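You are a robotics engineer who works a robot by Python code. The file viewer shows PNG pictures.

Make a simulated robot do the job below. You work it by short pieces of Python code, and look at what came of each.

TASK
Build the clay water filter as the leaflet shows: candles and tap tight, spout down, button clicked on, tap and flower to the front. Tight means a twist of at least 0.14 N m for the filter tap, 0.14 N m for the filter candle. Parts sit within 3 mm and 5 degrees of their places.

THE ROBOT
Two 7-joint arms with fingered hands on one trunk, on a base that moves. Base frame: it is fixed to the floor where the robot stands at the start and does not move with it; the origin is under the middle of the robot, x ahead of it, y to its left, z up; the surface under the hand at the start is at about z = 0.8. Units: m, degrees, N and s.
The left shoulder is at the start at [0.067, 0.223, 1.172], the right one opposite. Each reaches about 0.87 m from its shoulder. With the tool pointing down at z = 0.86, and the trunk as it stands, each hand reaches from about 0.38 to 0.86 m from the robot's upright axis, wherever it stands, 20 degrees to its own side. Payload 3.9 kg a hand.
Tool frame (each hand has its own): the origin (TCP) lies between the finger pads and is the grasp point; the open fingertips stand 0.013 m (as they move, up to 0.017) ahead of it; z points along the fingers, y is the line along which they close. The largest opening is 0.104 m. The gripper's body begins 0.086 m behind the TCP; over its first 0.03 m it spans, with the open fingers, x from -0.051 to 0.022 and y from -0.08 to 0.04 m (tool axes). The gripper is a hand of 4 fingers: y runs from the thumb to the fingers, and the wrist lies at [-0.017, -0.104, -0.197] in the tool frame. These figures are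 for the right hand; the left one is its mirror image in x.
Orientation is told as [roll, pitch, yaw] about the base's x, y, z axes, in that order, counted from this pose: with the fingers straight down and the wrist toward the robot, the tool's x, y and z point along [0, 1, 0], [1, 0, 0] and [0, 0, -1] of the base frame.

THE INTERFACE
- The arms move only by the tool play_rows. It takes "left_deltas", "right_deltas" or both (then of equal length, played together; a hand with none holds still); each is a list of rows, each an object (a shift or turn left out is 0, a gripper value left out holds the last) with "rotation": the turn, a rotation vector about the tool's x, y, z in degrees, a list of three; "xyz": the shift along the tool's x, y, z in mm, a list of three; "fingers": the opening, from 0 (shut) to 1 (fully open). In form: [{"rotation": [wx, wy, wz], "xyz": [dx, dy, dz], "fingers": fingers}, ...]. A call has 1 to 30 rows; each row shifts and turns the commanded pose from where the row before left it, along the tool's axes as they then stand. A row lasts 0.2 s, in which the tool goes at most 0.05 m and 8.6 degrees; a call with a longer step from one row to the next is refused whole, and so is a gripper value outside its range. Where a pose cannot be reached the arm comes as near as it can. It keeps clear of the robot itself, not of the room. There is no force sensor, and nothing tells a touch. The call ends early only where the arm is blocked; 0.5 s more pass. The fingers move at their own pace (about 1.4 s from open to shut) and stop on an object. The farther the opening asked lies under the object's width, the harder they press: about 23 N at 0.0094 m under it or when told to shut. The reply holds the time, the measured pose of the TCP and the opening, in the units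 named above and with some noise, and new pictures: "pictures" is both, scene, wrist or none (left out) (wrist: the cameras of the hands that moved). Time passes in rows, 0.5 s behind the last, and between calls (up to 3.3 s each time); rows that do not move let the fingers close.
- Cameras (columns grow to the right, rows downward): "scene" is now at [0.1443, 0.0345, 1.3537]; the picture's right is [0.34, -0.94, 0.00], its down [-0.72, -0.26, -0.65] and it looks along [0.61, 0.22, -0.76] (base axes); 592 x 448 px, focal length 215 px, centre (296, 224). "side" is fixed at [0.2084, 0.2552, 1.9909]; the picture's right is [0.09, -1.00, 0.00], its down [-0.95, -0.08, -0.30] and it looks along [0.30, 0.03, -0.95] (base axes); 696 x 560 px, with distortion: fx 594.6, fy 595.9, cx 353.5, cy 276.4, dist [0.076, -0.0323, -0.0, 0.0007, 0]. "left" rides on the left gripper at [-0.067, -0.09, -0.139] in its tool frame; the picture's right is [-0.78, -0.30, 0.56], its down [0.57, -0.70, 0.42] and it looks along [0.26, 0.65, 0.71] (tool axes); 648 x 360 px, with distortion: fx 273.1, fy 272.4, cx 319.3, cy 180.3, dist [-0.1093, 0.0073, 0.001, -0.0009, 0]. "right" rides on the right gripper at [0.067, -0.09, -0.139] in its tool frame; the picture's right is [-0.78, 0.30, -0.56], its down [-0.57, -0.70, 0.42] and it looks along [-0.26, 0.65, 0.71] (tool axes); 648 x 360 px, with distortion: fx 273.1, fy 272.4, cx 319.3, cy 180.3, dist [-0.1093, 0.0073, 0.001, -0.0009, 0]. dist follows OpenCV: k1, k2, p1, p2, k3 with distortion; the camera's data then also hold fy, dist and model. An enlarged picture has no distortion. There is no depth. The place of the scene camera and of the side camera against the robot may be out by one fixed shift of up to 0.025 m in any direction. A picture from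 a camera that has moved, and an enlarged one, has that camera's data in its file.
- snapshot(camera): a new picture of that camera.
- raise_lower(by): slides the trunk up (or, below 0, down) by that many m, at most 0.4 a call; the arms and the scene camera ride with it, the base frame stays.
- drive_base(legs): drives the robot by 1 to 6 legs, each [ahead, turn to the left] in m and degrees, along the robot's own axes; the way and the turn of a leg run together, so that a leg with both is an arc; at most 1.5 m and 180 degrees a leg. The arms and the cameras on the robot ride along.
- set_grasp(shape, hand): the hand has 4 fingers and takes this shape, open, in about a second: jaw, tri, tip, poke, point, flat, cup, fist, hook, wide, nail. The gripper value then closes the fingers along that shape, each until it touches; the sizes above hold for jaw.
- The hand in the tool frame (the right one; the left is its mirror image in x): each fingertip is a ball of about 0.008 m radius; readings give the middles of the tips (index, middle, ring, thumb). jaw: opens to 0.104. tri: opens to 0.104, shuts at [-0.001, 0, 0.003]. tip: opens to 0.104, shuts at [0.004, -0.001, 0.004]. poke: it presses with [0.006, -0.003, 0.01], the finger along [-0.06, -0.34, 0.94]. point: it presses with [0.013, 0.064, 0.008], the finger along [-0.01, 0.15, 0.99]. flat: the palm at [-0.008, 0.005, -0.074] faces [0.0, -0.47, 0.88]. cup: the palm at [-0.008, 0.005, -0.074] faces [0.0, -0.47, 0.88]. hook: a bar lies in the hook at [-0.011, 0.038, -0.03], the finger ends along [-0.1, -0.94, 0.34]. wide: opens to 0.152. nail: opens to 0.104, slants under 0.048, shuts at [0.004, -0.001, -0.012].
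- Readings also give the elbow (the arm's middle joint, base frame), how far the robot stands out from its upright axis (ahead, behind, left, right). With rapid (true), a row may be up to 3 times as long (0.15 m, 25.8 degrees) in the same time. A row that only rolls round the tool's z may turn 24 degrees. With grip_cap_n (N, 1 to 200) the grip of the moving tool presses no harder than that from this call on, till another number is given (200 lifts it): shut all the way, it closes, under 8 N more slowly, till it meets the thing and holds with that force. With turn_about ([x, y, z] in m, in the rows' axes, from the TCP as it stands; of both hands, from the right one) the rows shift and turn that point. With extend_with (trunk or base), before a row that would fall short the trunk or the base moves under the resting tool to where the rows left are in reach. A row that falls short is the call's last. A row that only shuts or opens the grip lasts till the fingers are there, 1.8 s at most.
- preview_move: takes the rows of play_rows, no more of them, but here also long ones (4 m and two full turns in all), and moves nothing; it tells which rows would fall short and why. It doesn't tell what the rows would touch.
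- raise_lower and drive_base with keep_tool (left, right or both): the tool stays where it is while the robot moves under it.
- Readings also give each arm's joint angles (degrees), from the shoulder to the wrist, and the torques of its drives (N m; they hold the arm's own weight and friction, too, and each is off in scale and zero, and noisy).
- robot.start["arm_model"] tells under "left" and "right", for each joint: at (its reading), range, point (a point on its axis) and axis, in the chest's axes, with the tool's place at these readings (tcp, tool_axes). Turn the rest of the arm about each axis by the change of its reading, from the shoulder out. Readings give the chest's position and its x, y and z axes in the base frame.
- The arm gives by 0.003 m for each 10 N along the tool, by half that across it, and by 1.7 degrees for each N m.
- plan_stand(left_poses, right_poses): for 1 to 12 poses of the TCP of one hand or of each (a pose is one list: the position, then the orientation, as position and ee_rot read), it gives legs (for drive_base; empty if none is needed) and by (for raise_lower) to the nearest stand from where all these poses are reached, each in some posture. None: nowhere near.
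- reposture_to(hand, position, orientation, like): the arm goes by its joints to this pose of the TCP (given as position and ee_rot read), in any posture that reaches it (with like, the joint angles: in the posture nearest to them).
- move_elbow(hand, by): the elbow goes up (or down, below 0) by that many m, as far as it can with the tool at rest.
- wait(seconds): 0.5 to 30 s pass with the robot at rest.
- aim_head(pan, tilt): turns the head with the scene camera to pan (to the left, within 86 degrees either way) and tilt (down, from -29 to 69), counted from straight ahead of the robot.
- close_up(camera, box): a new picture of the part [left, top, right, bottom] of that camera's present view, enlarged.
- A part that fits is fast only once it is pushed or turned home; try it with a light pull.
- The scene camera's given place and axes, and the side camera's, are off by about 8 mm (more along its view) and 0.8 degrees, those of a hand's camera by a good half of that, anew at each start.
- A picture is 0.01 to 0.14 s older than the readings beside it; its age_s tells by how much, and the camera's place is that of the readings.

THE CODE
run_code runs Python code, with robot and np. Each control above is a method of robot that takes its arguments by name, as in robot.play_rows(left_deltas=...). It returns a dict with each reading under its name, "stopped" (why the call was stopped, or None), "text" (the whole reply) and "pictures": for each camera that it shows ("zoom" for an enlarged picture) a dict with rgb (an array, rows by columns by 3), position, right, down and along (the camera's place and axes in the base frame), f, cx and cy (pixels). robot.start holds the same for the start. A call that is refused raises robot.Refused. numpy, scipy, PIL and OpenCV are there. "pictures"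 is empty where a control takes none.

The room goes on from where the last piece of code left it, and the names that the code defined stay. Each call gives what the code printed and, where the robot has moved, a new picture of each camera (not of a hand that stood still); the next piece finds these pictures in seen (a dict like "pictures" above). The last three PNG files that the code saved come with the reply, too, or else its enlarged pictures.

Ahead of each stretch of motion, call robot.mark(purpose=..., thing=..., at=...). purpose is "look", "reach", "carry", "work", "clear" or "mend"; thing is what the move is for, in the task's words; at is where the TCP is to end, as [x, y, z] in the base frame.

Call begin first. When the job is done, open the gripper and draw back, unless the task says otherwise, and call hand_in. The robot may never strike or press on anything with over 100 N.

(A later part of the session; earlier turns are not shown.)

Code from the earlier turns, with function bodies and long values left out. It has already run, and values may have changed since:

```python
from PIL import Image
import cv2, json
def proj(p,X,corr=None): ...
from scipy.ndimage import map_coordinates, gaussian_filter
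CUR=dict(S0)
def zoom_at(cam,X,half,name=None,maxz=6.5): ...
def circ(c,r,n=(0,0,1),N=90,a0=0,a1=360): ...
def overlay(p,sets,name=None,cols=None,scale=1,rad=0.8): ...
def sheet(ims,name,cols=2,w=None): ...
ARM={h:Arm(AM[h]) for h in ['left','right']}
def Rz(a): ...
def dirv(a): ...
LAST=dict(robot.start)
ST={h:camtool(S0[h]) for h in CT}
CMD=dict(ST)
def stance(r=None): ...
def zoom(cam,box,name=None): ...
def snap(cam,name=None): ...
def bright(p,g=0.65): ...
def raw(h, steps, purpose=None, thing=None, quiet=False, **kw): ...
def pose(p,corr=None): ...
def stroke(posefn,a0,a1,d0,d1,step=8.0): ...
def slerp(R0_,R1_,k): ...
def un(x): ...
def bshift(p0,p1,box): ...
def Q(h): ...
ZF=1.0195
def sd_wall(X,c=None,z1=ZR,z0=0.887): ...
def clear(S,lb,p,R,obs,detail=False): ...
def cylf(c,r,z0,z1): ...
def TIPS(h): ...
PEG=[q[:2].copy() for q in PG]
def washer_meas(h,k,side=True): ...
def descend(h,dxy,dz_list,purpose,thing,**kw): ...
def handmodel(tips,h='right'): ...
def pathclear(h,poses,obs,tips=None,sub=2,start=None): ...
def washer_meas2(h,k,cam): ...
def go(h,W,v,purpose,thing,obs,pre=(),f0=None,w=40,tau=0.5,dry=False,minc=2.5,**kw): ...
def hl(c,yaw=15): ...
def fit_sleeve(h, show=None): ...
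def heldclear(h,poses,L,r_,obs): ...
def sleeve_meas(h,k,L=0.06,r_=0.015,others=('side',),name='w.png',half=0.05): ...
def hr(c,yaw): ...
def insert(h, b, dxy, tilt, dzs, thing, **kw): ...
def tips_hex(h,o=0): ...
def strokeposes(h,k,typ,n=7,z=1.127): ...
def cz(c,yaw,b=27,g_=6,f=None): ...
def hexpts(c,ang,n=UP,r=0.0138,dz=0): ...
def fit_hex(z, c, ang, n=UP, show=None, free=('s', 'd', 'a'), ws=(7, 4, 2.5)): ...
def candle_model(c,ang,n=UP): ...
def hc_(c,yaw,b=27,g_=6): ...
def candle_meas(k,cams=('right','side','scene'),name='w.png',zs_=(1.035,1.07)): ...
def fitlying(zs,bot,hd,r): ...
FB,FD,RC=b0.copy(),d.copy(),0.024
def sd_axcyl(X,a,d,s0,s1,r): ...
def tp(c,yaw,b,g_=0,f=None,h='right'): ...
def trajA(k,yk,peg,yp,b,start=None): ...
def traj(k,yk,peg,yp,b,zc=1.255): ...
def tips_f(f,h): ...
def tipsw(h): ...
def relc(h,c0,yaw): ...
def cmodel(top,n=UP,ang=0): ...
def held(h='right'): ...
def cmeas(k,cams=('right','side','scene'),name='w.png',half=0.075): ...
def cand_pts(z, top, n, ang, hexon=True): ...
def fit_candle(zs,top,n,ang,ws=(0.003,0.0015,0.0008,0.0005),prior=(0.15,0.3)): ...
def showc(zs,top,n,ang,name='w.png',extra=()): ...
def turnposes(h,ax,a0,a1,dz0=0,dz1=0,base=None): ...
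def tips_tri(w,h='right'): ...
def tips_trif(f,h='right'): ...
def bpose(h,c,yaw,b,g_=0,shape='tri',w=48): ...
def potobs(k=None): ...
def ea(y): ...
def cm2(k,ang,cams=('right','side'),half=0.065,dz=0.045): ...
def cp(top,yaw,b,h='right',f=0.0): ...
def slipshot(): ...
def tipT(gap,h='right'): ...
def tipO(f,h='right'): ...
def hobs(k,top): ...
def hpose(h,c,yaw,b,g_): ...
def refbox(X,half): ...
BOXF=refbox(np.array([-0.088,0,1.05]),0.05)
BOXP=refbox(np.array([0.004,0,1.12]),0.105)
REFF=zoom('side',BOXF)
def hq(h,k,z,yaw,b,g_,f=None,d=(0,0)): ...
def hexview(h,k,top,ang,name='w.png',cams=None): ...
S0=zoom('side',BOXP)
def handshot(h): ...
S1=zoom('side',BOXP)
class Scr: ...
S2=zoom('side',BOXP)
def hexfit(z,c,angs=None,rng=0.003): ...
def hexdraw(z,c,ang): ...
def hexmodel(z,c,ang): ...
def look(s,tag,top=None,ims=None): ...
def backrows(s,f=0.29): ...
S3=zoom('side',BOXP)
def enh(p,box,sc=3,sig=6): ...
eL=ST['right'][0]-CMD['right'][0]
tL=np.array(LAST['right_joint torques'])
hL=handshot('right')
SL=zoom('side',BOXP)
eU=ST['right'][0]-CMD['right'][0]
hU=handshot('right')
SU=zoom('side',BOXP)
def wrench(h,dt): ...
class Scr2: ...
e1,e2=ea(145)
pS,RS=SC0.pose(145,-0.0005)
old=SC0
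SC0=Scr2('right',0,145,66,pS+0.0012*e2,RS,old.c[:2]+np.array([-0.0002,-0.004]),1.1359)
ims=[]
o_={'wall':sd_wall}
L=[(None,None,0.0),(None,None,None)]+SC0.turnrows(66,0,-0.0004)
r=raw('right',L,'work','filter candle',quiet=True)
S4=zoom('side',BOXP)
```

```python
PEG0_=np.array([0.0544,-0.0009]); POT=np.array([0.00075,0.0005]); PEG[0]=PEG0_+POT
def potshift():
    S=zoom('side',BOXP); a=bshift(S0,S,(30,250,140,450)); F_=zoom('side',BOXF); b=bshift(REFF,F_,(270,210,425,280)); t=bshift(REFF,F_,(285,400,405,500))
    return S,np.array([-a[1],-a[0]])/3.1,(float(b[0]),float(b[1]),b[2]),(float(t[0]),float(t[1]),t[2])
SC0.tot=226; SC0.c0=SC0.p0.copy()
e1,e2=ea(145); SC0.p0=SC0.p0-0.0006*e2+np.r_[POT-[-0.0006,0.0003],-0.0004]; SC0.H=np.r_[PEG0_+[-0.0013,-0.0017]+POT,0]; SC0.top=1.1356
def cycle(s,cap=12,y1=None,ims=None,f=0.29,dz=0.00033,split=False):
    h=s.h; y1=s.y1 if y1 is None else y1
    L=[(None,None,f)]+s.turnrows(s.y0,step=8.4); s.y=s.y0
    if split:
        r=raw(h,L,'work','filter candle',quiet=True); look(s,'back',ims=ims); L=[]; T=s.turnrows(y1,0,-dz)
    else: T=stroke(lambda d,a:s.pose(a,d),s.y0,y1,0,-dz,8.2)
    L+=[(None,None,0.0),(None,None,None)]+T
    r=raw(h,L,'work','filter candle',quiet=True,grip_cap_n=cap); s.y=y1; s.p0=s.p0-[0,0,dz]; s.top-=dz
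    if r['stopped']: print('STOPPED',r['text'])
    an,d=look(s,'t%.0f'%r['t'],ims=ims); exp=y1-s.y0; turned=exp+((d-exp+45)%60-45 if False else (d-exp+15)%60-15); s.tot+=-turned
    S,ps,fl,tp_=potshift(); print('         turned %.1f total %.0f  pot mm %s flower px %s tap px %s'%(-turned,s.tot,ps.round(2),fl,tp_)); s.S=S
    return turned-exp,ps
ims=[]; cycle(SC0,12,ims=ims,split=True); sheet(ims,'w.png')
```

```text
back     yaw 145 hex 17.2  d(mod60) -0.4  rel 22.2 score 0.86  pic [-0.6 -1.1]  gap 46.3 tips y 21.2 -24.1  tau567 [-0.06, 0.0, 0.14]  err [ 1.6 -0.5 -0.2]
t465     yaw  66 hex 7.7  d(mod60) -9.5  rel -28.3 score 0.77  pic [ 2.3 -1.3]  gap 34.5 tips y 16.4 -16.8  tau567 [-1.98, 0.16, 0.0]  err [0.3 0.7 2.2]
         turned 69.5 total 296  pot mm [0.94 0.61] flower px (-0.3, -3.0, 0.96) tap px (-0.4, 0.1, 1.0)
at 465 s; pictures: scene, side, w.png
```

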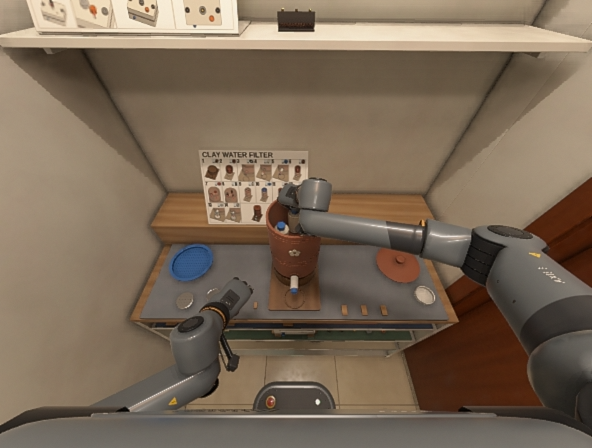

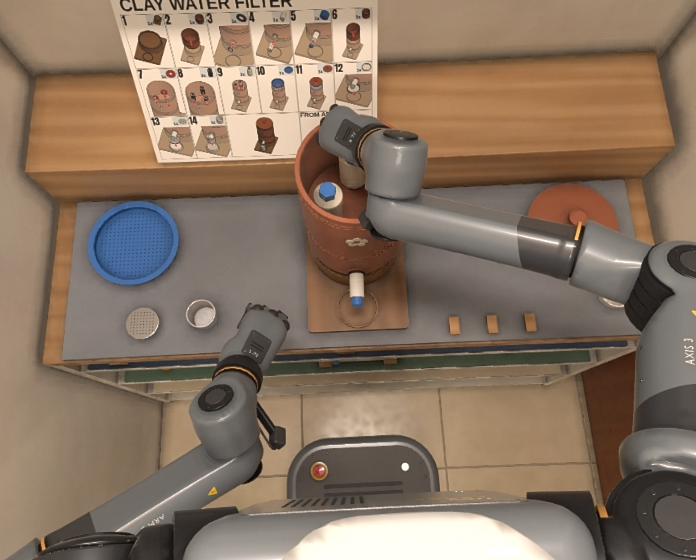

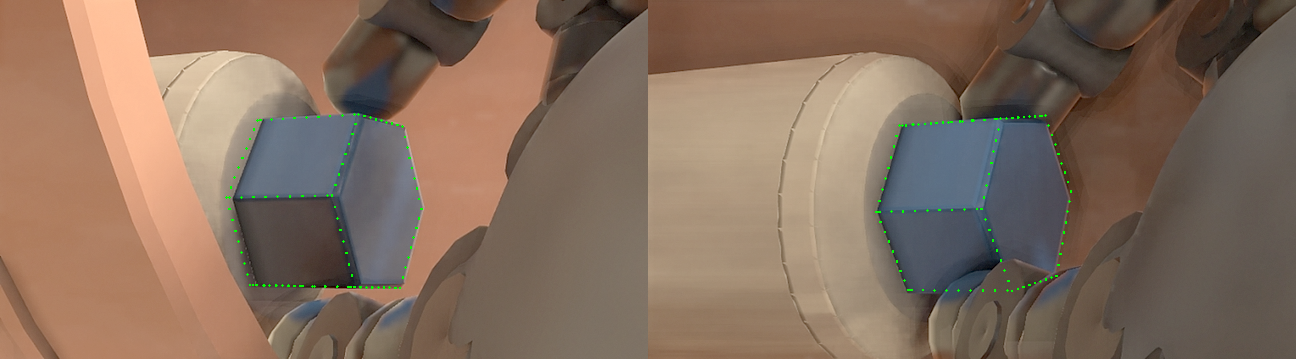

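```python
def seam_z(S,k,pot,arc=(100,175),z0=1.042):
    # height of the seam ring of candle k by edge search, the candle's axis taken as known
    c=PEG0s[k]+pot; g=cv2.cvtColor(S['rgb'],cv2.COLOR_RGB2GRAY).astype(np.float32); zs_=np.arange(z0-0.022,z0+0.008,0.0001); pr=[]
    for z in zs_:
        a=np.radians(np.linspace(*arc,40)); uv=proj(S,np.c_[c[0]+RC*np.cos(a),c[1]+RC*np.sin(a),np.full(40,z)]); pr.append(map_coordinates(g,[uv[:,1],uv[:,0]],order=1).mean())
    return zs_,np.array(pr)
PEG0s=[PEG0_.copy(),np.array(PEG[1]),np.array(PEG[2])]
import matplotlib; matplotlib.use('Agg')
```

```text
Traceback (most recent call last):
  File "code226", line 8, in <module>
    import matplotlib; matplotlib.use('Agg')
    ^^^^^^^^^^^^^^^^^
ModuleNotFoundError: No module named 'matplotlib'
at 465 s; pictures: none, as the robot has not moved
```

```python
def seam(S,k,pot,arc):
    zs_,pr=seam_z(S,k,pot,arc); d=gaussian_filter(pr,2)-gaussian_filter(pr,14); m=(zs_>1.0335)&(zs_<1.046); i=np.argmax(np.where(m,d,-9)); g=np.gradient(gaussian_filter(pr,3)); j=np.argmax(np.where(zs_<1.034,g,-9))
    return round(zs_[i]*1000,1),round(zs_[j]*1000,1)
def potof(S): a=bshift(S0,S,(30,250,140,450)); return np.array([-a[1],-a[0]])/3.1/1000
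for nm,S in (('S0',S0),('S2 end1',S2),('S3',S3),('SU end2',SU),('S4 end3',S4),('end4',SC0.S)):
    print(nm,potof(S).round(5),seam(S,0,potof(S),(135,185)))
sheet([Image.fromarray(bright(S,0.6)['rgb'][270:360,260:440]).resize((720,360),Image.BICUBIC) for S in (S0,S2,S4,SC0.S)],'w.png')
```

```text
S0 [0. 0.] (np.float64(1043.1), np.float64(1031.3))
S2 end1 [-0.0002  0.    ] (np.float64(1043.1), np.float64(1031.3))
S3 [-0.0001  0.0001] (np.float64(1043.1), np.float64(1031.1))
SU end2 [-0.0006  0.0003] (np.float64(1042.4), np.float64(1030.6))
S4 end3 [0.0008 0.0005] (np.float64(1041.9), np.float64(1030.0))
end4 [0.0009 0.0006] (np.float64(1041.4), np.float64(1029.6))
at 465 s; pictures: w.png
```

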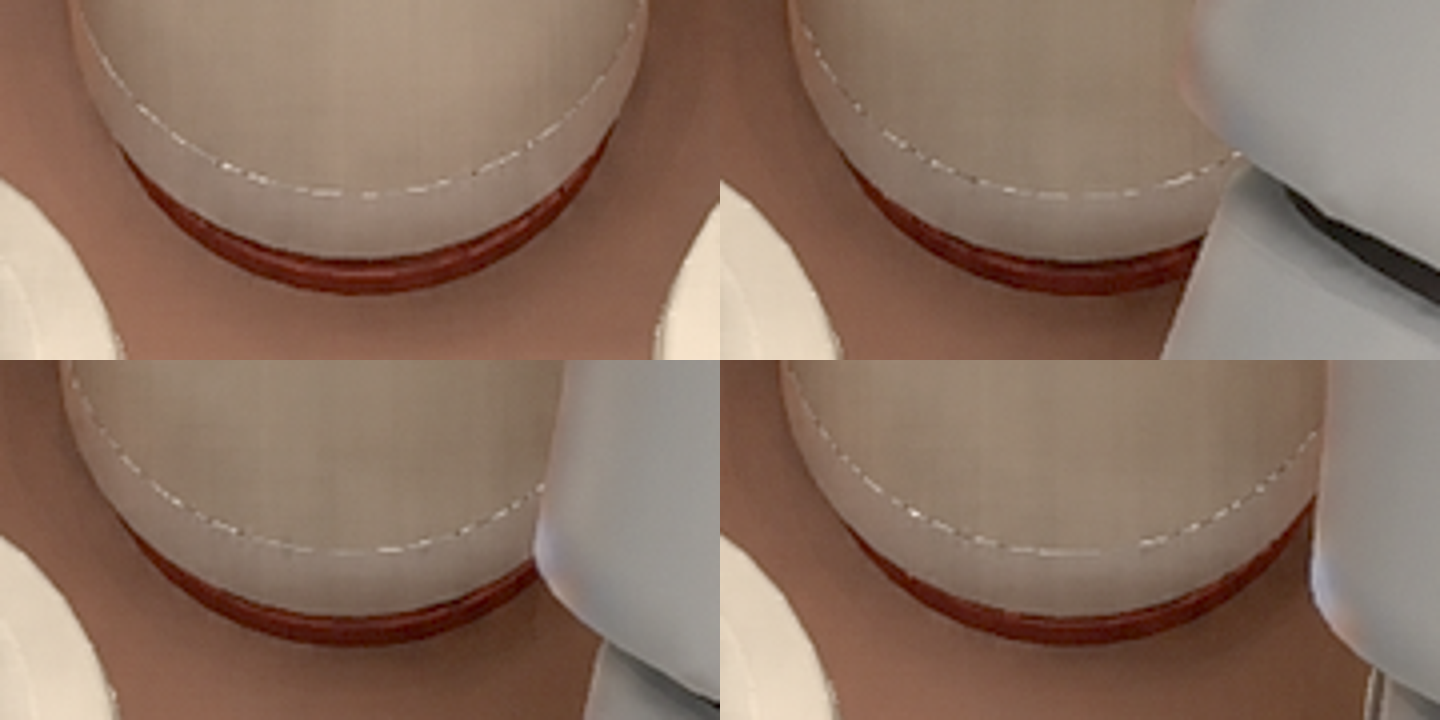

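```python
SC0.top=1.1348; SC0.H=np.r_[PEG0_+[-0.0012,-0.0009]+[0.0004,0.0003],0]; SC0.p0=SC0.p0+[-0.0002,-0.0001,0]; SC0.arc=(135,185)
def cycle(s,cap=12,y1=None,ims=None,f=0.29,pitch=0.0024,split=False,extra=0):
    h=s.h; y1=s.y1 if y1 is None else y1; dz=pitch*(s.y0-y1)/360
    L=[(None,None,f)]+s.turnrows(s.y0,step=8.4); s.y=s.y0
    if split:
        r=raw(h,L,'work','filter candle',quiet=True); look(s,'back',ims=ims); L=[]; T=s.turnrows(y1,0,-dz)
    else: T=stroke(lambda d,a:s.pose(a,d),s.y0,y1,0,-dz,8.2)
    L+=[(None,None,0.0),(None,None,None)]+T
    r=raw(h,L,'work','filter candle',quiet=True,grip_cap_n=cap); s.y=y1; s.p0=s.p0-[0,0,dz]; s.top-=dz
    if r['stopped']: print('STOPPED',r['text'])
    S,ps,fl,tp_=potshift(); s.S=S; PEG[s.k]=PEG0s[s.k]+ps/1000
    an,d=look(s,'t%.0f'%r['t'],ims=ims); exp=y1-s.y0; lag=(d-exp+10)%60-10; s.tot+=-(exp+lag)
    sm=seam(S,s.k,ps/1000,s.arc) if s.k==0 else None
    print('         lag %.1f total %.0f  pot mm %s flower px %s tap px %s seam %s'%(lag,s.tot,ps.round(2),fl,tp_,sm))
    return lag,ps,r
ims=[]
for i in range(4):
    lag,ps,r=cycle(SC0,12,ims=ims)
    if lag>25 or np.abs(ps).max()>1.6 or r['stopped']: print('halt'); break
sheet(ims,'w.png')
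```

```text
t473     yaw  66 hex 57.5  d(mod60) -10.2  rel 21.5 score 0.77  pic [ 1.1 -1.8]  gap 36.1 tips y 15.8 -19.0  tau567 [-1.75, 0.03, 0.02]  err [0.1 1.1 1.4]
         lag 8.8 total 366  pot mm [1.03 0.55] flower px (-0.5, -3.4, 0.94) tap px (-0.4, -0.1, 1.0) seam (np.float64(1041.1), np.float64(1029.3))
t480     yaw  66 hex 59.1  d(mod60) 1.6  rel 23.1 score 0.74  pic [ 2.2 -0.7]  gap 35.3 tips y 15.8 -18.3  tau567 [-1.63, -0.2, 0.01]  err [ 0.2 -0.1  1.8]
         lag 20.6 total 424  pot mm [0.65 0.39] flower px (-0.5, -3.5, 0.94) tap px (-0.4, -0.1, 1.0) seam (np.float64(1041.6), np.float64(1029.7))
t488     yaw  66 hex 56.9  d(mod60) -2.2  rel 20.9 score 0.75  pic [ 2.1 -0.1]  gap 36.7 tips y 17.5 -18.4  tau567 [-1.77, -0.09, -0.01]  err [-1.  -1.4  2.2]
         lag 16.8 total 486  pot mm [0.74 0.35] flower px (-0.2, -3.7, 0.95) tap px (-0.5, -0.3, 0.99) seam (np.float64(1041.2), np.float64(1029.2))
t495     yaw  66 hex 55.1  d(mod60) -1.8  rel 19.1 score 0.76  pic [ 2.8 -0.5]  gap 36.6 tips y 17.4 -18.4  tau567 [-1.84, -0.28, -0.13]  err [-0.8 -1.1  3. ]
         lag 17.2 total 548  pot mm [0.84 0.42] flower px (-0.3, -3.9, 0.96) tap px (-0.5, -0.6, 0.99) seam (np.float64(1040.9), np.float64(1028.9))
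at 495 s; pictures: scene, side, w.png
```

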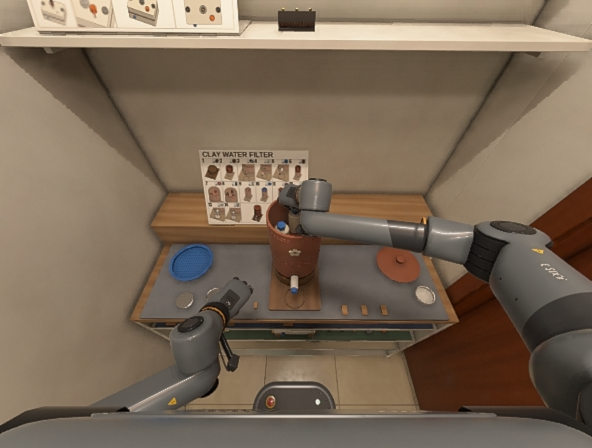

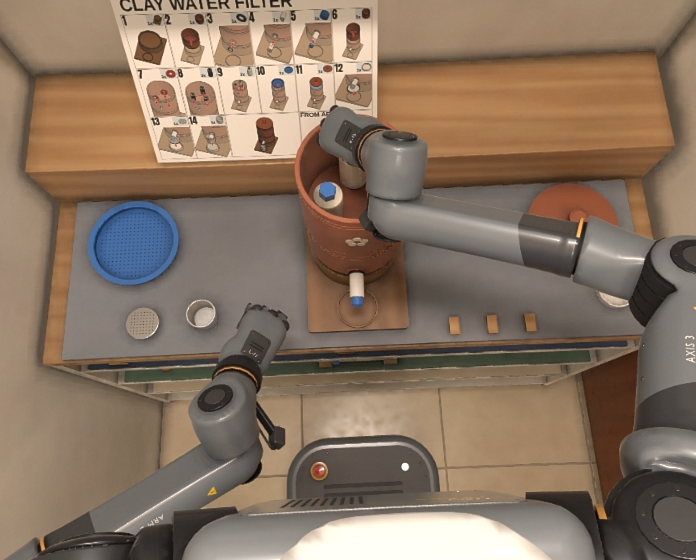

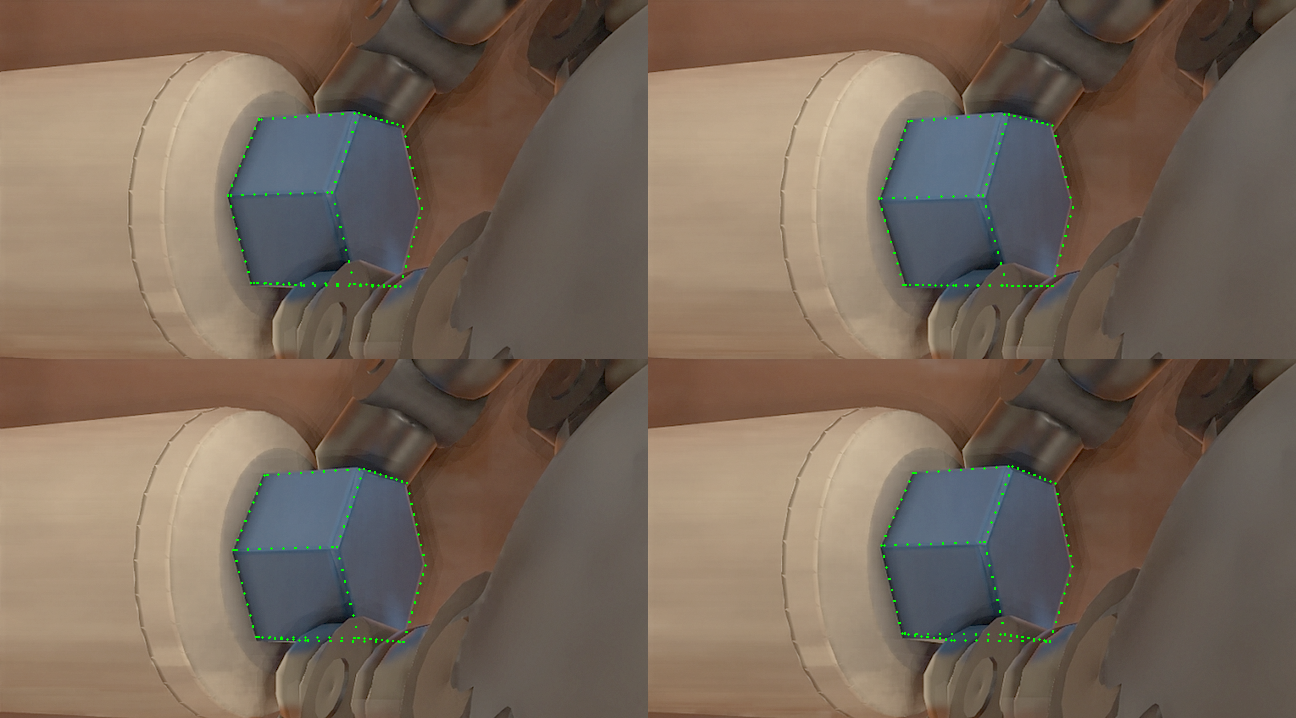

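```python
def enh2(a,box,sig=9,gain=14):
    l,t,r_,b=box; g=cv2.cvtColor(np.array(a),cv2.COLOR_RGB2GRAY).astype(np.float32); d=cv2.GaussianBlur(g,(0,0),1.3)-cv2.GaussianBlur(g,(0,0),sig)
    return Image.fromarray(np.clip(128+d[t:b,l:r_]*gain,0,255).astype(np.uint8)).convert('RGB').resize((int((r_-l)*1.4),int((b-t)*1.4)),Image.BICUBIC)
sheet([enh2(i,(0,60,225,359),gain=30) for i in ims],'w.png',cols=4)
for i in range(3):
    a=cv2.cvtColor(np.array(ims[i]),cv2.COLOR_RGB2GRAY).astype(np.float32); b=cv2.cvtColor(np.array(ims[i+1]),cv2.COLOR_RGB2GRAY).astype(np.float32)
    hp_=lambda g:(cv2.GaussianBlur(g,(0,0),1.3)-cv2.GaussianBlur(g,(0,0),9))
    print(cv2.matchTemplate(hp_(b)[85:335,0:115],hp_(a)[110:310,10:100],cv2.TM_CCOEFF_NORMED).max())
zb=zoom_at('right',np.r_[PEG[0],1.03],0.03,maxz=8); zs=zoom_at('side',np.r_[PEG[0],1.03],0.04,maxz=8)
sheet([overlay(bright(z,0.55),[circ(np.r_[PEG[0],1.0235],0.0225,N=60),circ(np.r_[PEG[0],1.0285],0.024,N=60)]) for z in (zb,zs)],'h.png')
```

```text
0.6543671
0.5802617
0.789433
at 495 s; pictures: w.png, h.png
```

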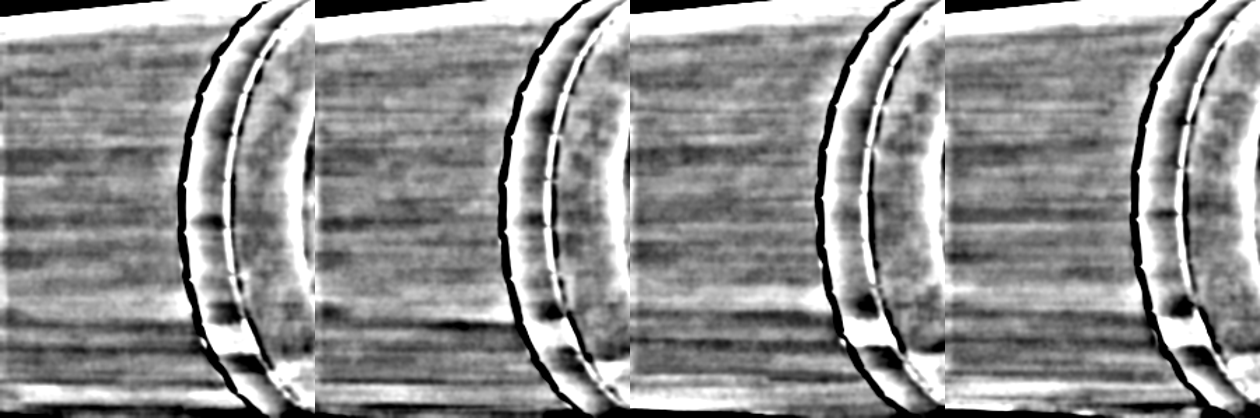

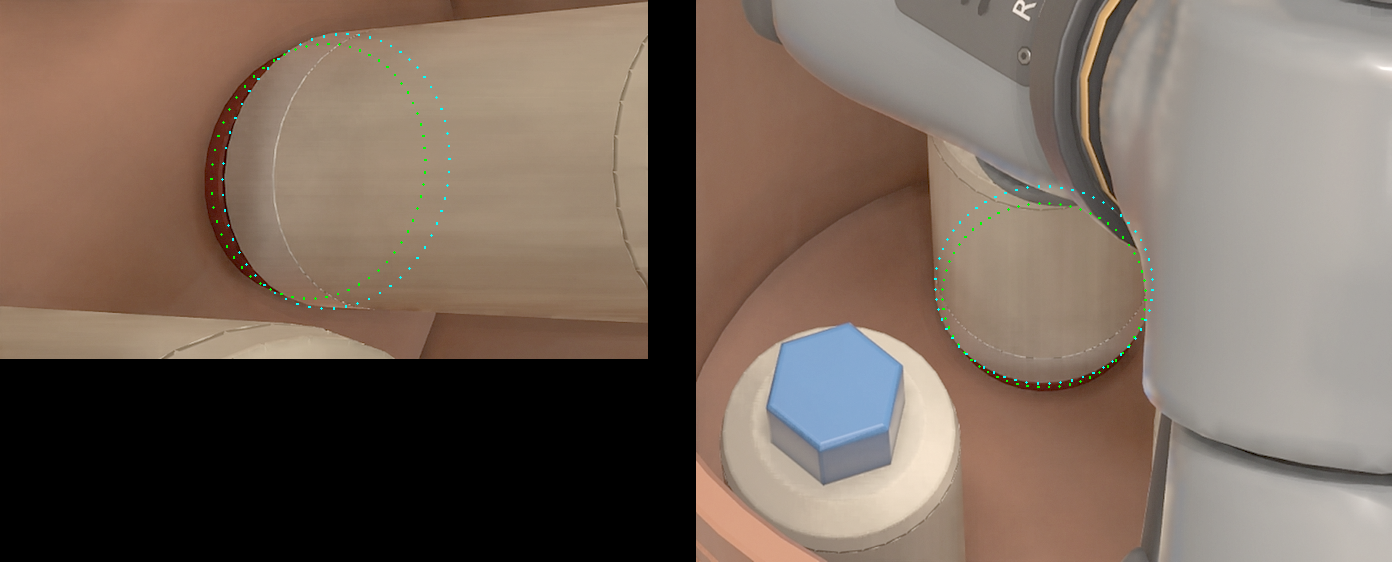

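```python
def crescent(S,cols=(325,352),rows=(322,352)):
    a=S['rgb'].astype(np.float32)[rows[0]:rows[1],cols[0]:cols[1],1]; w=[]
    for j in range(a.shape[1]):
        v=a[:,j]; i=v.argmin(); lo=np.median(v[max(i-1,0):i+2]); top=v[max(i-8,0):max(i-5,1)].mean(); bot=v[i+7:i+9].mean() if i+9<len(v) else v[-1]
        def cross(th,step):
            k=i
            while 0<k<len(v)-1 and v[k]<th: k+=step
            return k-step*(v[k]-th)/(v[k]-v[k-step]+1e-6)
        w.append(cross((lo+bot)/2,1)-cross((lo+top)/2,-1))
    return np.median(w)
R_,t_=pose(S0); u0=proj(S0,[[PEG0_[0]-0.024,PEG0_[1],1.03],[PEG0_[0]-0.024,PEG0_[1],1.029]]); ppm=u0[1,1]-u0[0,1]; print('px per mm',ppm)
for nm,S in (('0',S0),('0b',S1),('66',S2),('66',S3),('146',SU),('226',S4),('548?',SC0.S)): w=crescent(S); print(nm,round(w,2),'sunk mm %.2f'%((crescent(S0)-w)/ppm))
```

```text
px per mm 1.3251141841736285
0 2.52 sunk mm 0.00
0b 3.0 sunk mm -0.36
66 3.21 sunk mm -0.52
66 2.93 sunk mm -0.31
146 8.19 sunk mm -4.28
226 7.67 sunk mm -3.89
548? 5.57 sunk mm -2.30
at 495 s; pictures: none, as the robot has not moved
```

```python
def crescent(S,cols=(338,360),rows=(318,356)):
    a=S['rgb'].astype(np.float32)[rows[0]:rows[1],cols[0]:cols[1],1]; w=[]
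    for j in range(a.shape[1]):
        v=a[:,j]; dark=np.where(v<0.62*np.median(v))[0]; i0,i1=dark.min(),dark.max(); lo=np.median(v[i0:i1+1]); top=v[i0-4:i0-2].mean(); bot=v[i1+3:i1+5].mean()
        def cross(th,k,step):
            while v[k]>=th: k-=step
            while v[k]<th: k+=step
            return k-step*(v[k]-th)/(v[k]-v[k-step]+1e-6)
        w.append(cross((lo+bot)/2,i1,1)-cross((lo+top)/2,i0,-1))
    return np.median(w)
for nm,S in (('0',S0),('0b',S1),('66',S2),('66',S3),('146',SU),('226',S4),('548?',SC0.S)): w=crescent(S); print(nm,round(w,2),'sunk mm %.2f'%((crescent(S0)-w)/ppm))
```

```text
0 9.34 sunk mm 0.00
0b 9.36 sunk mm -0.01
66 8.97 sunk mm 0.28
66 8.86 sunk mm 0.37
code231:4: RuntimeWarning: Mean of empty slice.
  v=a[:,j]; dark=np.where(v<0.62*np.median(v))[0]; i0,i1=dark.min(),dark.max(); lo=np.median(v[i0:i1+1]); top=v[i0-4:i0-2].mean(); bot=v[i1+3:i1+5].mean()
numpy/_core/_methods.py:144: RuntimeWarning: invalid value encountered in divide
  ret = ret.dtype.type(ret / rcount)
146 nan sunk mm nan
226 8.19 sunk mm 0.87
548? 5.82 sunk mm 2.66
at 495 s; pictures: none, as the robot has not moved
```

```python
def potshift():
    S=zoom('side',BOXP); F_=zoom('side',BOXF); a=bshift(S0,S,(30,250,140,450)); b=bshift(REFF,F_,(270,210,425,280)); t=bshift(REFF,F_,(285,400,405,500))
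    return S,np.array([-b[1]/3.3,-a[0]/3.1]),(float(b[0]),float(b[1]),b[2]),(float(t[0]),float(t[1]),t[2])
def cycle(s,cap=18,y1=None,ims=None,f=0.29,pitch=0.0018,split=False):
    h=s.h; y1=s.y1 if y1 is None else y1; dz=pitch*(s.y0-y1)/360
    L=[(None,None,f)]+s.turnrows(s.y0,step=8.4); s.y=s.y0
    if split:
        r=raw(h,L,'work','filter candle',quiet=True); look(s,'back',ims=ims); L=[]; T=s.turnrows(y1,0,-dz)
    else: T=stroke(lambda d,a:s.pose(a,d),s.y0,y1,0,-dz,8.2)
    L+=[(None,None,0.0),(None,None,None)]+T
    r=raw(h,L,'work','filter candle',quiet=True,grip_cap_n=cap); s.y=y1; s.p0=s.p0-[0,0,dz]; s.top-=dz
    if r['stopped']: print('STOPPED',r['text'])
    S,ps,fl,tp_=potshift(); s.S=S; PEG[s.k]=PEG0s[s.k]+ps/1000
    an,d=look(s,'t%.0f'%r['t'],ims=ims); exp=y1-s.y0; lag=(d-exp+10)%60-10; s.tot+=-(exp+lag); sk=None
    if s.k==0:
        try: sk=round((9.35-crescent(S))/ppm,2)
        except Exception: pass
    print('         lag %.1f total %.0f  pot mm %s flower px %s tap px %s sunk %s seam %s'%(lag,s.tot,ps.round(2),fl,tp_,sk,seam(S,0,ps/1000,s.arc) if s.k==0 else ''))
    return lag,ps,r
SC0.top=1.1365-0.0027; SC0.p0=SC0.p0+[0,0,0.001]; SC0.H=SC0.H+[-0.0004,0.0005,0]
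ims=[]
for i in range(3):
    lag,ps,r=cycle(SC0,18,ims=ims)
    if lag>25 or np.abs(ps).max()>1.7 or r['stopped']: print('halt'); break
sheet(ims,'w.png')
```

```text
t503     yaw  66 hex 40.3  d(mod60) -14.8  rel 4.3 score 0.71  pic [ 2.  -1.1]  gap 37.4 tips y 17.4 -18.8  tau567 [-2.32, -0.18, -0.09]  err [-1.9  1.4  2.6]
         lag 4.2 total 623  pot mm [2.58 0.32] flower px (-0.1, -8.5, 0.95) tap px (-0.5, -1.0, 0.99) sunk 3.04 seam (np.float64(1039.7), np.float64(1027.6))
halt
at 503 s; pictures: scene, side, w.png
```

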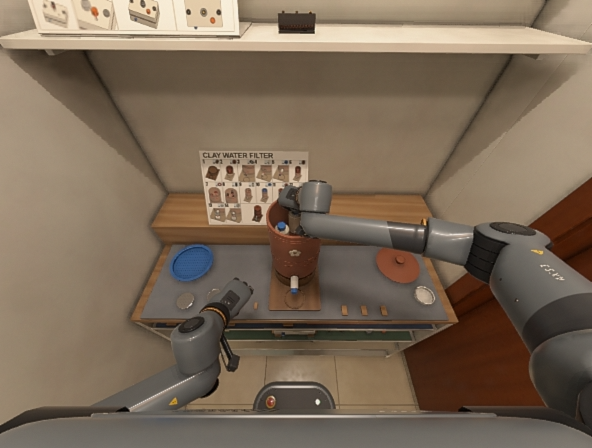

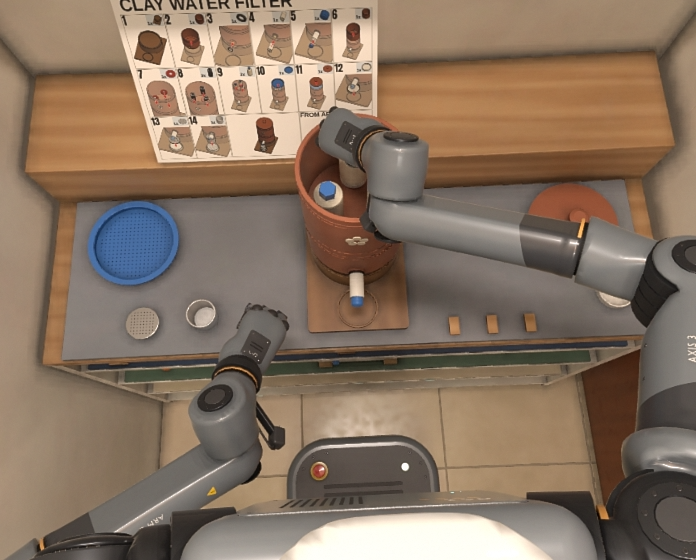

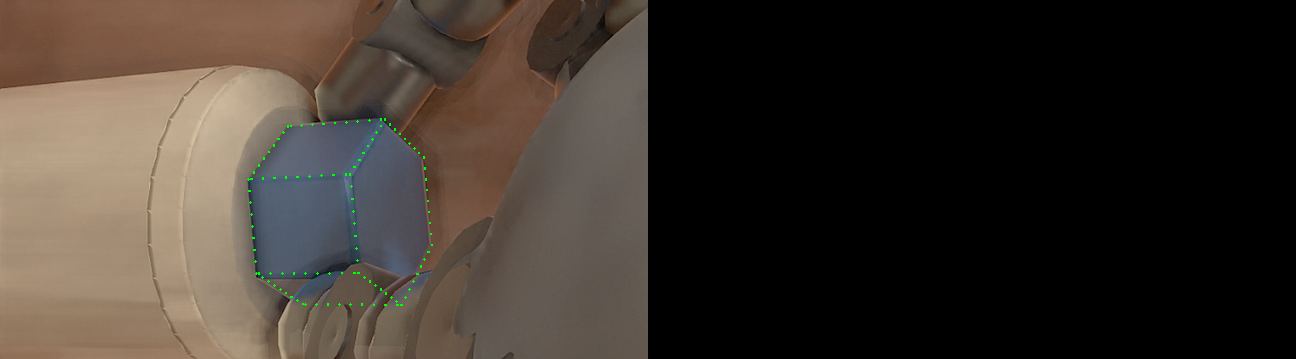

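```python
TCL=np.array([[6.8,2.2,4.0],[-11,-2.5,-57],[-30,-5,-64],[-1.5,-6.6,4.0]])
def Rh(h,yaw,b,g_): return hpose(h,[0,0,0],yaw,b,g_)[1]
def crankpose(h,c,top,a,R,r=0.0092,press=0.002):
    t=TCL[0]/1000*[1 if h=='right' else -1,1,1]
    return np.r_[np.array(c[:2])+r*dirv(a)[:2],top+0.0075-press]-R@t,R
Sc,lc=handmodel(TCL)
for k,ys,bs in ((0,(75,90,105,120),(30,)),(1,(-10,20,50,80),(-15,0,15)),(2,(20,50,80,110,140),(-15,0,15))):
  for b in bs:
    row=[]
    for y in ys:
        R=Rh('right',y,b,10); o={'wall':sd_wall}; o.update({'hex%d'%j:cylf(PEG[j],0.0142,ZF,1.1365) for j in range(3) if j!=k})
        cl=min(clear(Sc,lc,*crankpose('right',PEG[k],1.129,a,R),o,True) for a in range(0,360,30)); dzt=((R@TCL[3])[2]-(R@TCL[0])[2]); row.append((y,float(cl[0]),cl[2],round(float(dzt),1)))
    print(k,b,row)
```

```text
0 30 [(75, 9.3, 'mPIP', 4.6), (90, 7.2, 'ttip', 4.6), (105, 5.2, 'ttip', 4.6), (120, 3.6, 'ttip', 4.6)]
1 -15 [(-10, 9.9, 'tIP', -0.2), (20, 17.6, 'tIP', -0.2), (50, 9.9, 'iPIP', -0.2), (80, 2.5, 'iPIP', -0.2)]
1 0 [(-10, 6.3, 'tIP', 1.4), (20, 13.0, 'tIP', 1.4), (50, 4.8, 'iPIP', 1.4), (80, 1.4, 'iPIP', 1.4)]
1 15 [(-10, 2.2, 'tIP', 3.0), (20, 7.1, 'iPIP', 3.0), (50, -0.8, 'iPIP', 3.0), (80, -1.9, 'i2', 3.0)]
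2 -15 [(20, -5.3, 'rPIP', -0.2), (50, -4.9, 'rPIP', -0.2), (80, 2.8, 'tIP', -0.2), (110, 9.7, 'tIP', -0.2), (140, 17.2, 'tIP', -0.2)]
2 0 [(20, -1.6, 'tIP', 1.4), (50, -1.3, 'tIP', 1.4), (80, 3.2, 't1', 1.4), (110, 6.1, 'tIP', 1.4), (140, 12.6, 'tIP', 1.4)]
2 15 [(20, 1.5, 'tIP', 3.0), (50, 0.3, 'tIP', 3.0), (80, 0.9, 'tIP', 3.0), (110, 2.1, 'tIP', 3.0), (140, 7.5, 'iPIP', 3.0)]
at 503 s; pictures: none, as the robot has not moved
```

```python
RCK=Rh('right',80,30,10); CC=PEG0_+[0.0025,0.0003]+np.array([-0.0012,-0.0006]); TOPZ=1.1334
p0,R0_=CMD['right']; pc,_=crankpose('right',CC,TOPZ,180,RCK,r=0.0085,press=0.002)
L=[(None,None,0.29),(p0+[0,0,0.005],None,None),(p0+[0,0,0.014],slerp(R0_,RCK,0.15),None),(p0*0.8+pc*0.2+[0,0,0.018],slerp(R0_,RCK,0.5),0.12),(p0*0.3+pc*0.7+[0,0,0.012],slerp(R0_,RCK,0.85),0.0),(pc+[0,0,0.007],RCK,None),(pc+[0,0,0.005],None,None)]
print([(q[0][2].round(4)) for q in L[1:]],pc)
o_={'wall':sd_wall}; print(pathclear('right',[(q[0],q[1] if q[1] is not None else R0_,0.29) for q in L[1:4]],o_))
r=raw('right',L,'work','filter candle',grip_cap_n=12); tq0=np.array(LAST['right_joint torques']); z0_=ST['right'][0][2]
r=raw('right',[(pc+[0,0,0.003],None,None),(pc+[0,0,0.001],None,None),(pc,None,None)],'work','filter candle')
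print('load',wrench('right',np.array(LAST['right_joint torques'])-tq0),'moved',(ST['right'][0][2]-z0_)*1000)
CUR['side']=snap('side'); S,ps,fl,tp_=potshift(); print(ps,fl,tp_,(9.35-crescent(S))/ppm); PEG[0]=PEG0_+ps/1000
SC0.top=TOPZ; ims=[]; look(SC0,'crank0',ims=ims); relc('right',np.r_[PEG[0],TOPZ],0)
sheet([ims[0],S],'w.png')
```

```text
[np.float64(1.1359), np.float64(1.1449), np.float64(1.1519), np.float64(1.1534), np.float64(1.1529), np.float64(1.1509)] [ 0.0502 -0.0043  1.1459]
(3.7, 'wall', 'iPIP', 0)
t 506.0 stopped None chest z 1.4682
   right joints allow a turn about the tool's z of [150.0, -180.0]
  right [ 0.0515 -0.0064  1.1543] z [ 0.471 -0.197 -0.86 ] y [ 0.333  0.942 -0.034] open 0.0001 | err mm [ 1.4 -2.1  3.4] deg [ 0.3   0.02 -0.3 ]
     q [62.9, 44.6, -80.1, 99.7, 35.3, -41.2, 8.4] elbow [-0.253 -0.356  1.4  ] tau [17.67, 3.11, 8.45, 2.16, -1.29, 0.34, 0.09]
   tips [[7.5, 0.5, 3.9], [-11.1, -4.2, -51.4], [-29.7, -6.6, -58.3], [-1.8, -6.1, 2.2]]
t 507.1 stopped None chest z 1.4688
   right joints allow a turn about the tool's z of [150.0, -180.0]
  right [ 0.05   -0.006   1.1496] z [ 0.473 -0.197 -0.859] y [ 0.332  0.943 -0.033] open 0.0001 | err mm [-0.1 -1.7  3.8] deg [ 0.31 -0.12 -0.24]
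     q [62.5, 44.3, -80.2, 99.3, 34.7, -40.9, 8.5] elbow [-0.254 -0.355  1.397] tau [18.01, 2.92, 8.04, 3.05, -0.85, 0.32, 0.01]
   tips [[6.6, 1.7, 4.3], [-10.9, -3.4, -49.1], [-29.3, -6.8, -57.0], [-2.0, -7.2, 3.3]]
load (array([ 1.5,  0.9, -2.4]), array([ 0.22, -0.86, -0.46])) moved -4.632532656057897
[2.5455 0.3548] (-0.0, -8.4, 0.97) (-0.5, -1.0, 1.0) 3.252415087882695
crank0   yaw  66 hex 39.1  d(mod60) -1.2  rel 3.1 score 0.71  pic [ 1.1 -0.8]  gap 12.4 tips y 1.7 -7.2  tau567 [-0.85, 0.32, 0.01]  err [-0.1 -1.7  3.8]
    i along -9.7 across -2.9 up 9.1  radial 10.2
    m along -22.4 across -1.9 up 64.1  radial 22.5
    r along -12.3 across -8.5 up 80.4  radial 14.9
    t along -6.1 across -13.4 up 14.7  radial 14.8
at 508 s; pictures: scene, right, side, w.png
```

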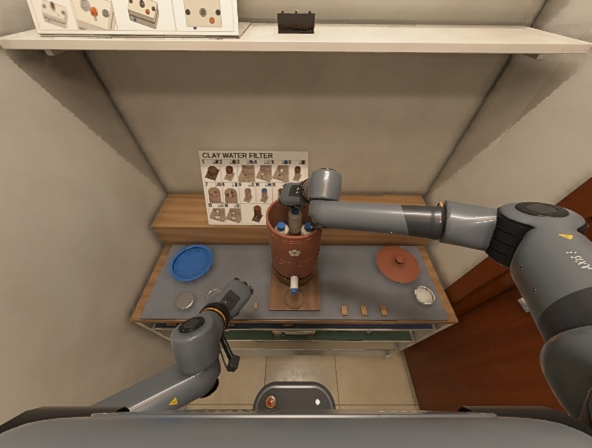

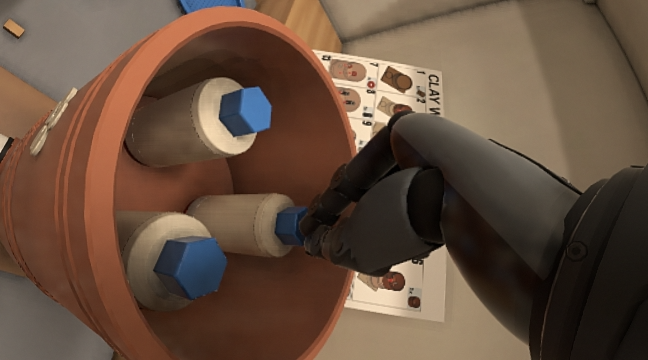

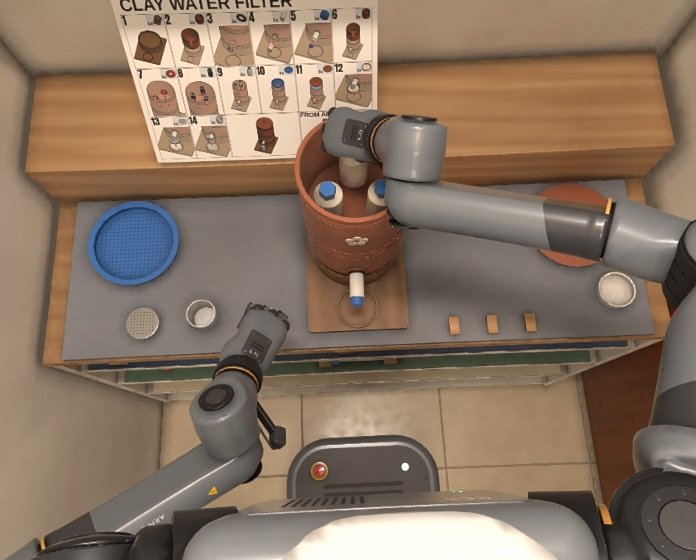

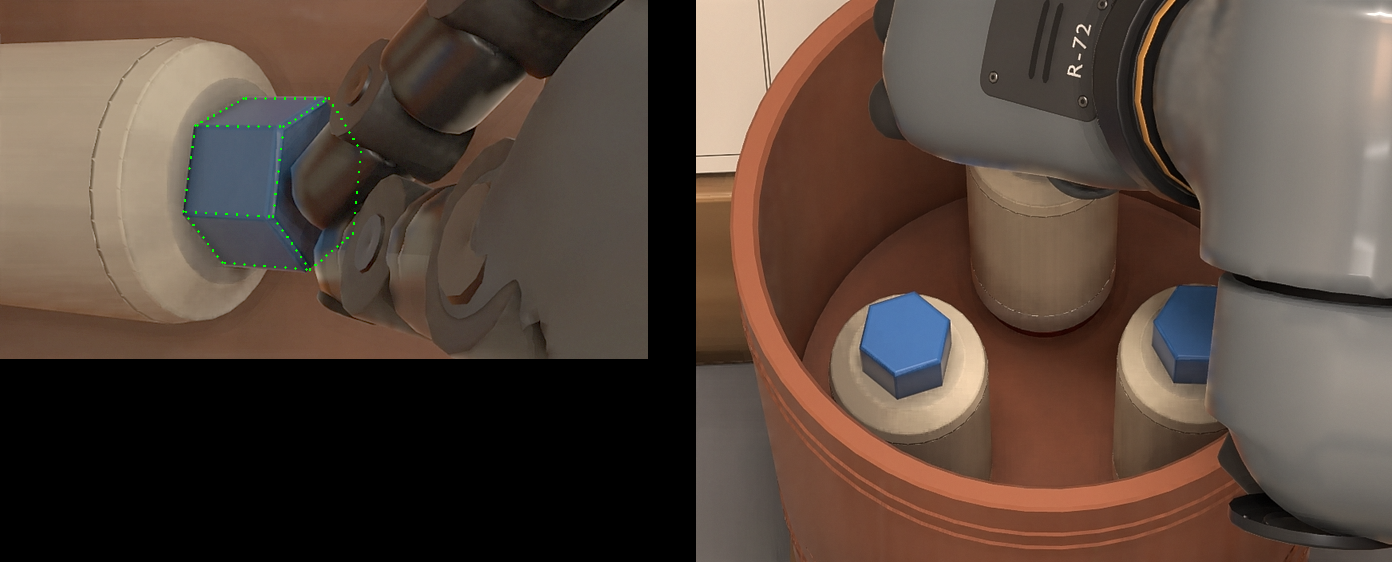

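```python
cc,an,_,_=hexfit(handshot('right'),np.r_[PEG[0],TOPZ]); rel=(tipsw('right')[0]-cc)*1000; print('tip from hex top centre',rel.round(1))
CC=CC+np.array([-8.5-rel[0],-rel[1]])*0.0008; PRS=0.0045; print(CC)
def arcrows(h,c,top,R,a0,a1,press,dz=0,r=0.009,step=36,ease=(True,True)):
    n=int(np.ceil(abs(a1-a0)/step))+(1 if ease[0] else 0); w=np.ones(n)
    if ease[0]: w[0]=0.45
    if ease[1]: w[-1]=0.55
    s=np.cumsum(w)/w.sum(); return [(crankpose(h,c,top-dz*k,a0+(a1-a0)*k,R,r,press)[0],None,None) for k in s]
tq0=np.array(LAST['right_joint torques']); z0_=ST['right'][0][2]
p1=crankpose('right',CC,TOPZ,180,RCK,0.0088,PRS)[0]
L=[(p1+[0,0,0.0015],None,None),(p1,None,None)]+arcrows('right',CC,TOPZ,RCK,180,130,PRS,r=0.0088,step=20)
r=raw('right',L,'work','filter candle'); print('load',wrench('right',np.array(LAST['right_joint torques'])-tq0),'moved',(ST['right'][0][2]-z0_)*1000)
ims=[]; look(SC0,'crank50',ims=ims); cc,an,_,_=hexfit(handshot('right'),np.r_[PEG[0],TOPZ]); rel=(tipsw('right')[0]-cc)*1000; print('tip from hex top centre',rel.round(1),np.degrees(np.arctan2(rel[1],rel[0])).round())
S,ps,fl,tp_=potshift(); print(ps,fl,tp_); sheet([ims[0],S],'w.png')
```

```text
tip from hex top centre [-9.9 -3.9  8.1]
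[0.0568 0.0019]
t 509.1 stopped None chest z 1.4688
   right joints allow a turn about the tool's z of [140.0, -180.0]
  right [0.0542 0.0032 1.1486] z [ 0.473 -0.196 -0.859] y [ 0.331  0.943 -0.033] open 0.0001 | err mm [ 0.1 -2.4  5.2] deg [ 0.31 -0.08 -0.18]
     q [63.0, 42.2, -80.2, 97.3, 34.9, -41.1, 8.4] elbow [-0.249 -0.346  1.394] tau [16.53, 3.4, 7.82, 3.16, -0.59, 0.39, 0.08]
   tips [[7.6, -1.8, 2.9], [-10.8, -4.0, -46.2], [-30.5, -7.5, -54.2], [-3.1, -8.2, 4.3]]
load (array([2.2, 2.6, 0.8]), array([-0.62,  0.26, -0.24])) moved -1.0077471003266947
crank50  yaw  66 hex 39.6  d(mod60) 0.5  rel 3.6 score 0.72  pic [ 1.7 -1.1]  gap 12.5 tips y -1.8 -8.2  tau567 [-0.59, 0.39, 0.08]  err [ 0.1 -2.4  5.2]
tip from hex top centre [-8.5  2.2  7.4] 166.0
[2.6364 0.6452] (-0.1, -8.7, 0.97) (-0.8, -1.2, 1.0)
at 514 s; pictures: scene, right, side, w.png
```

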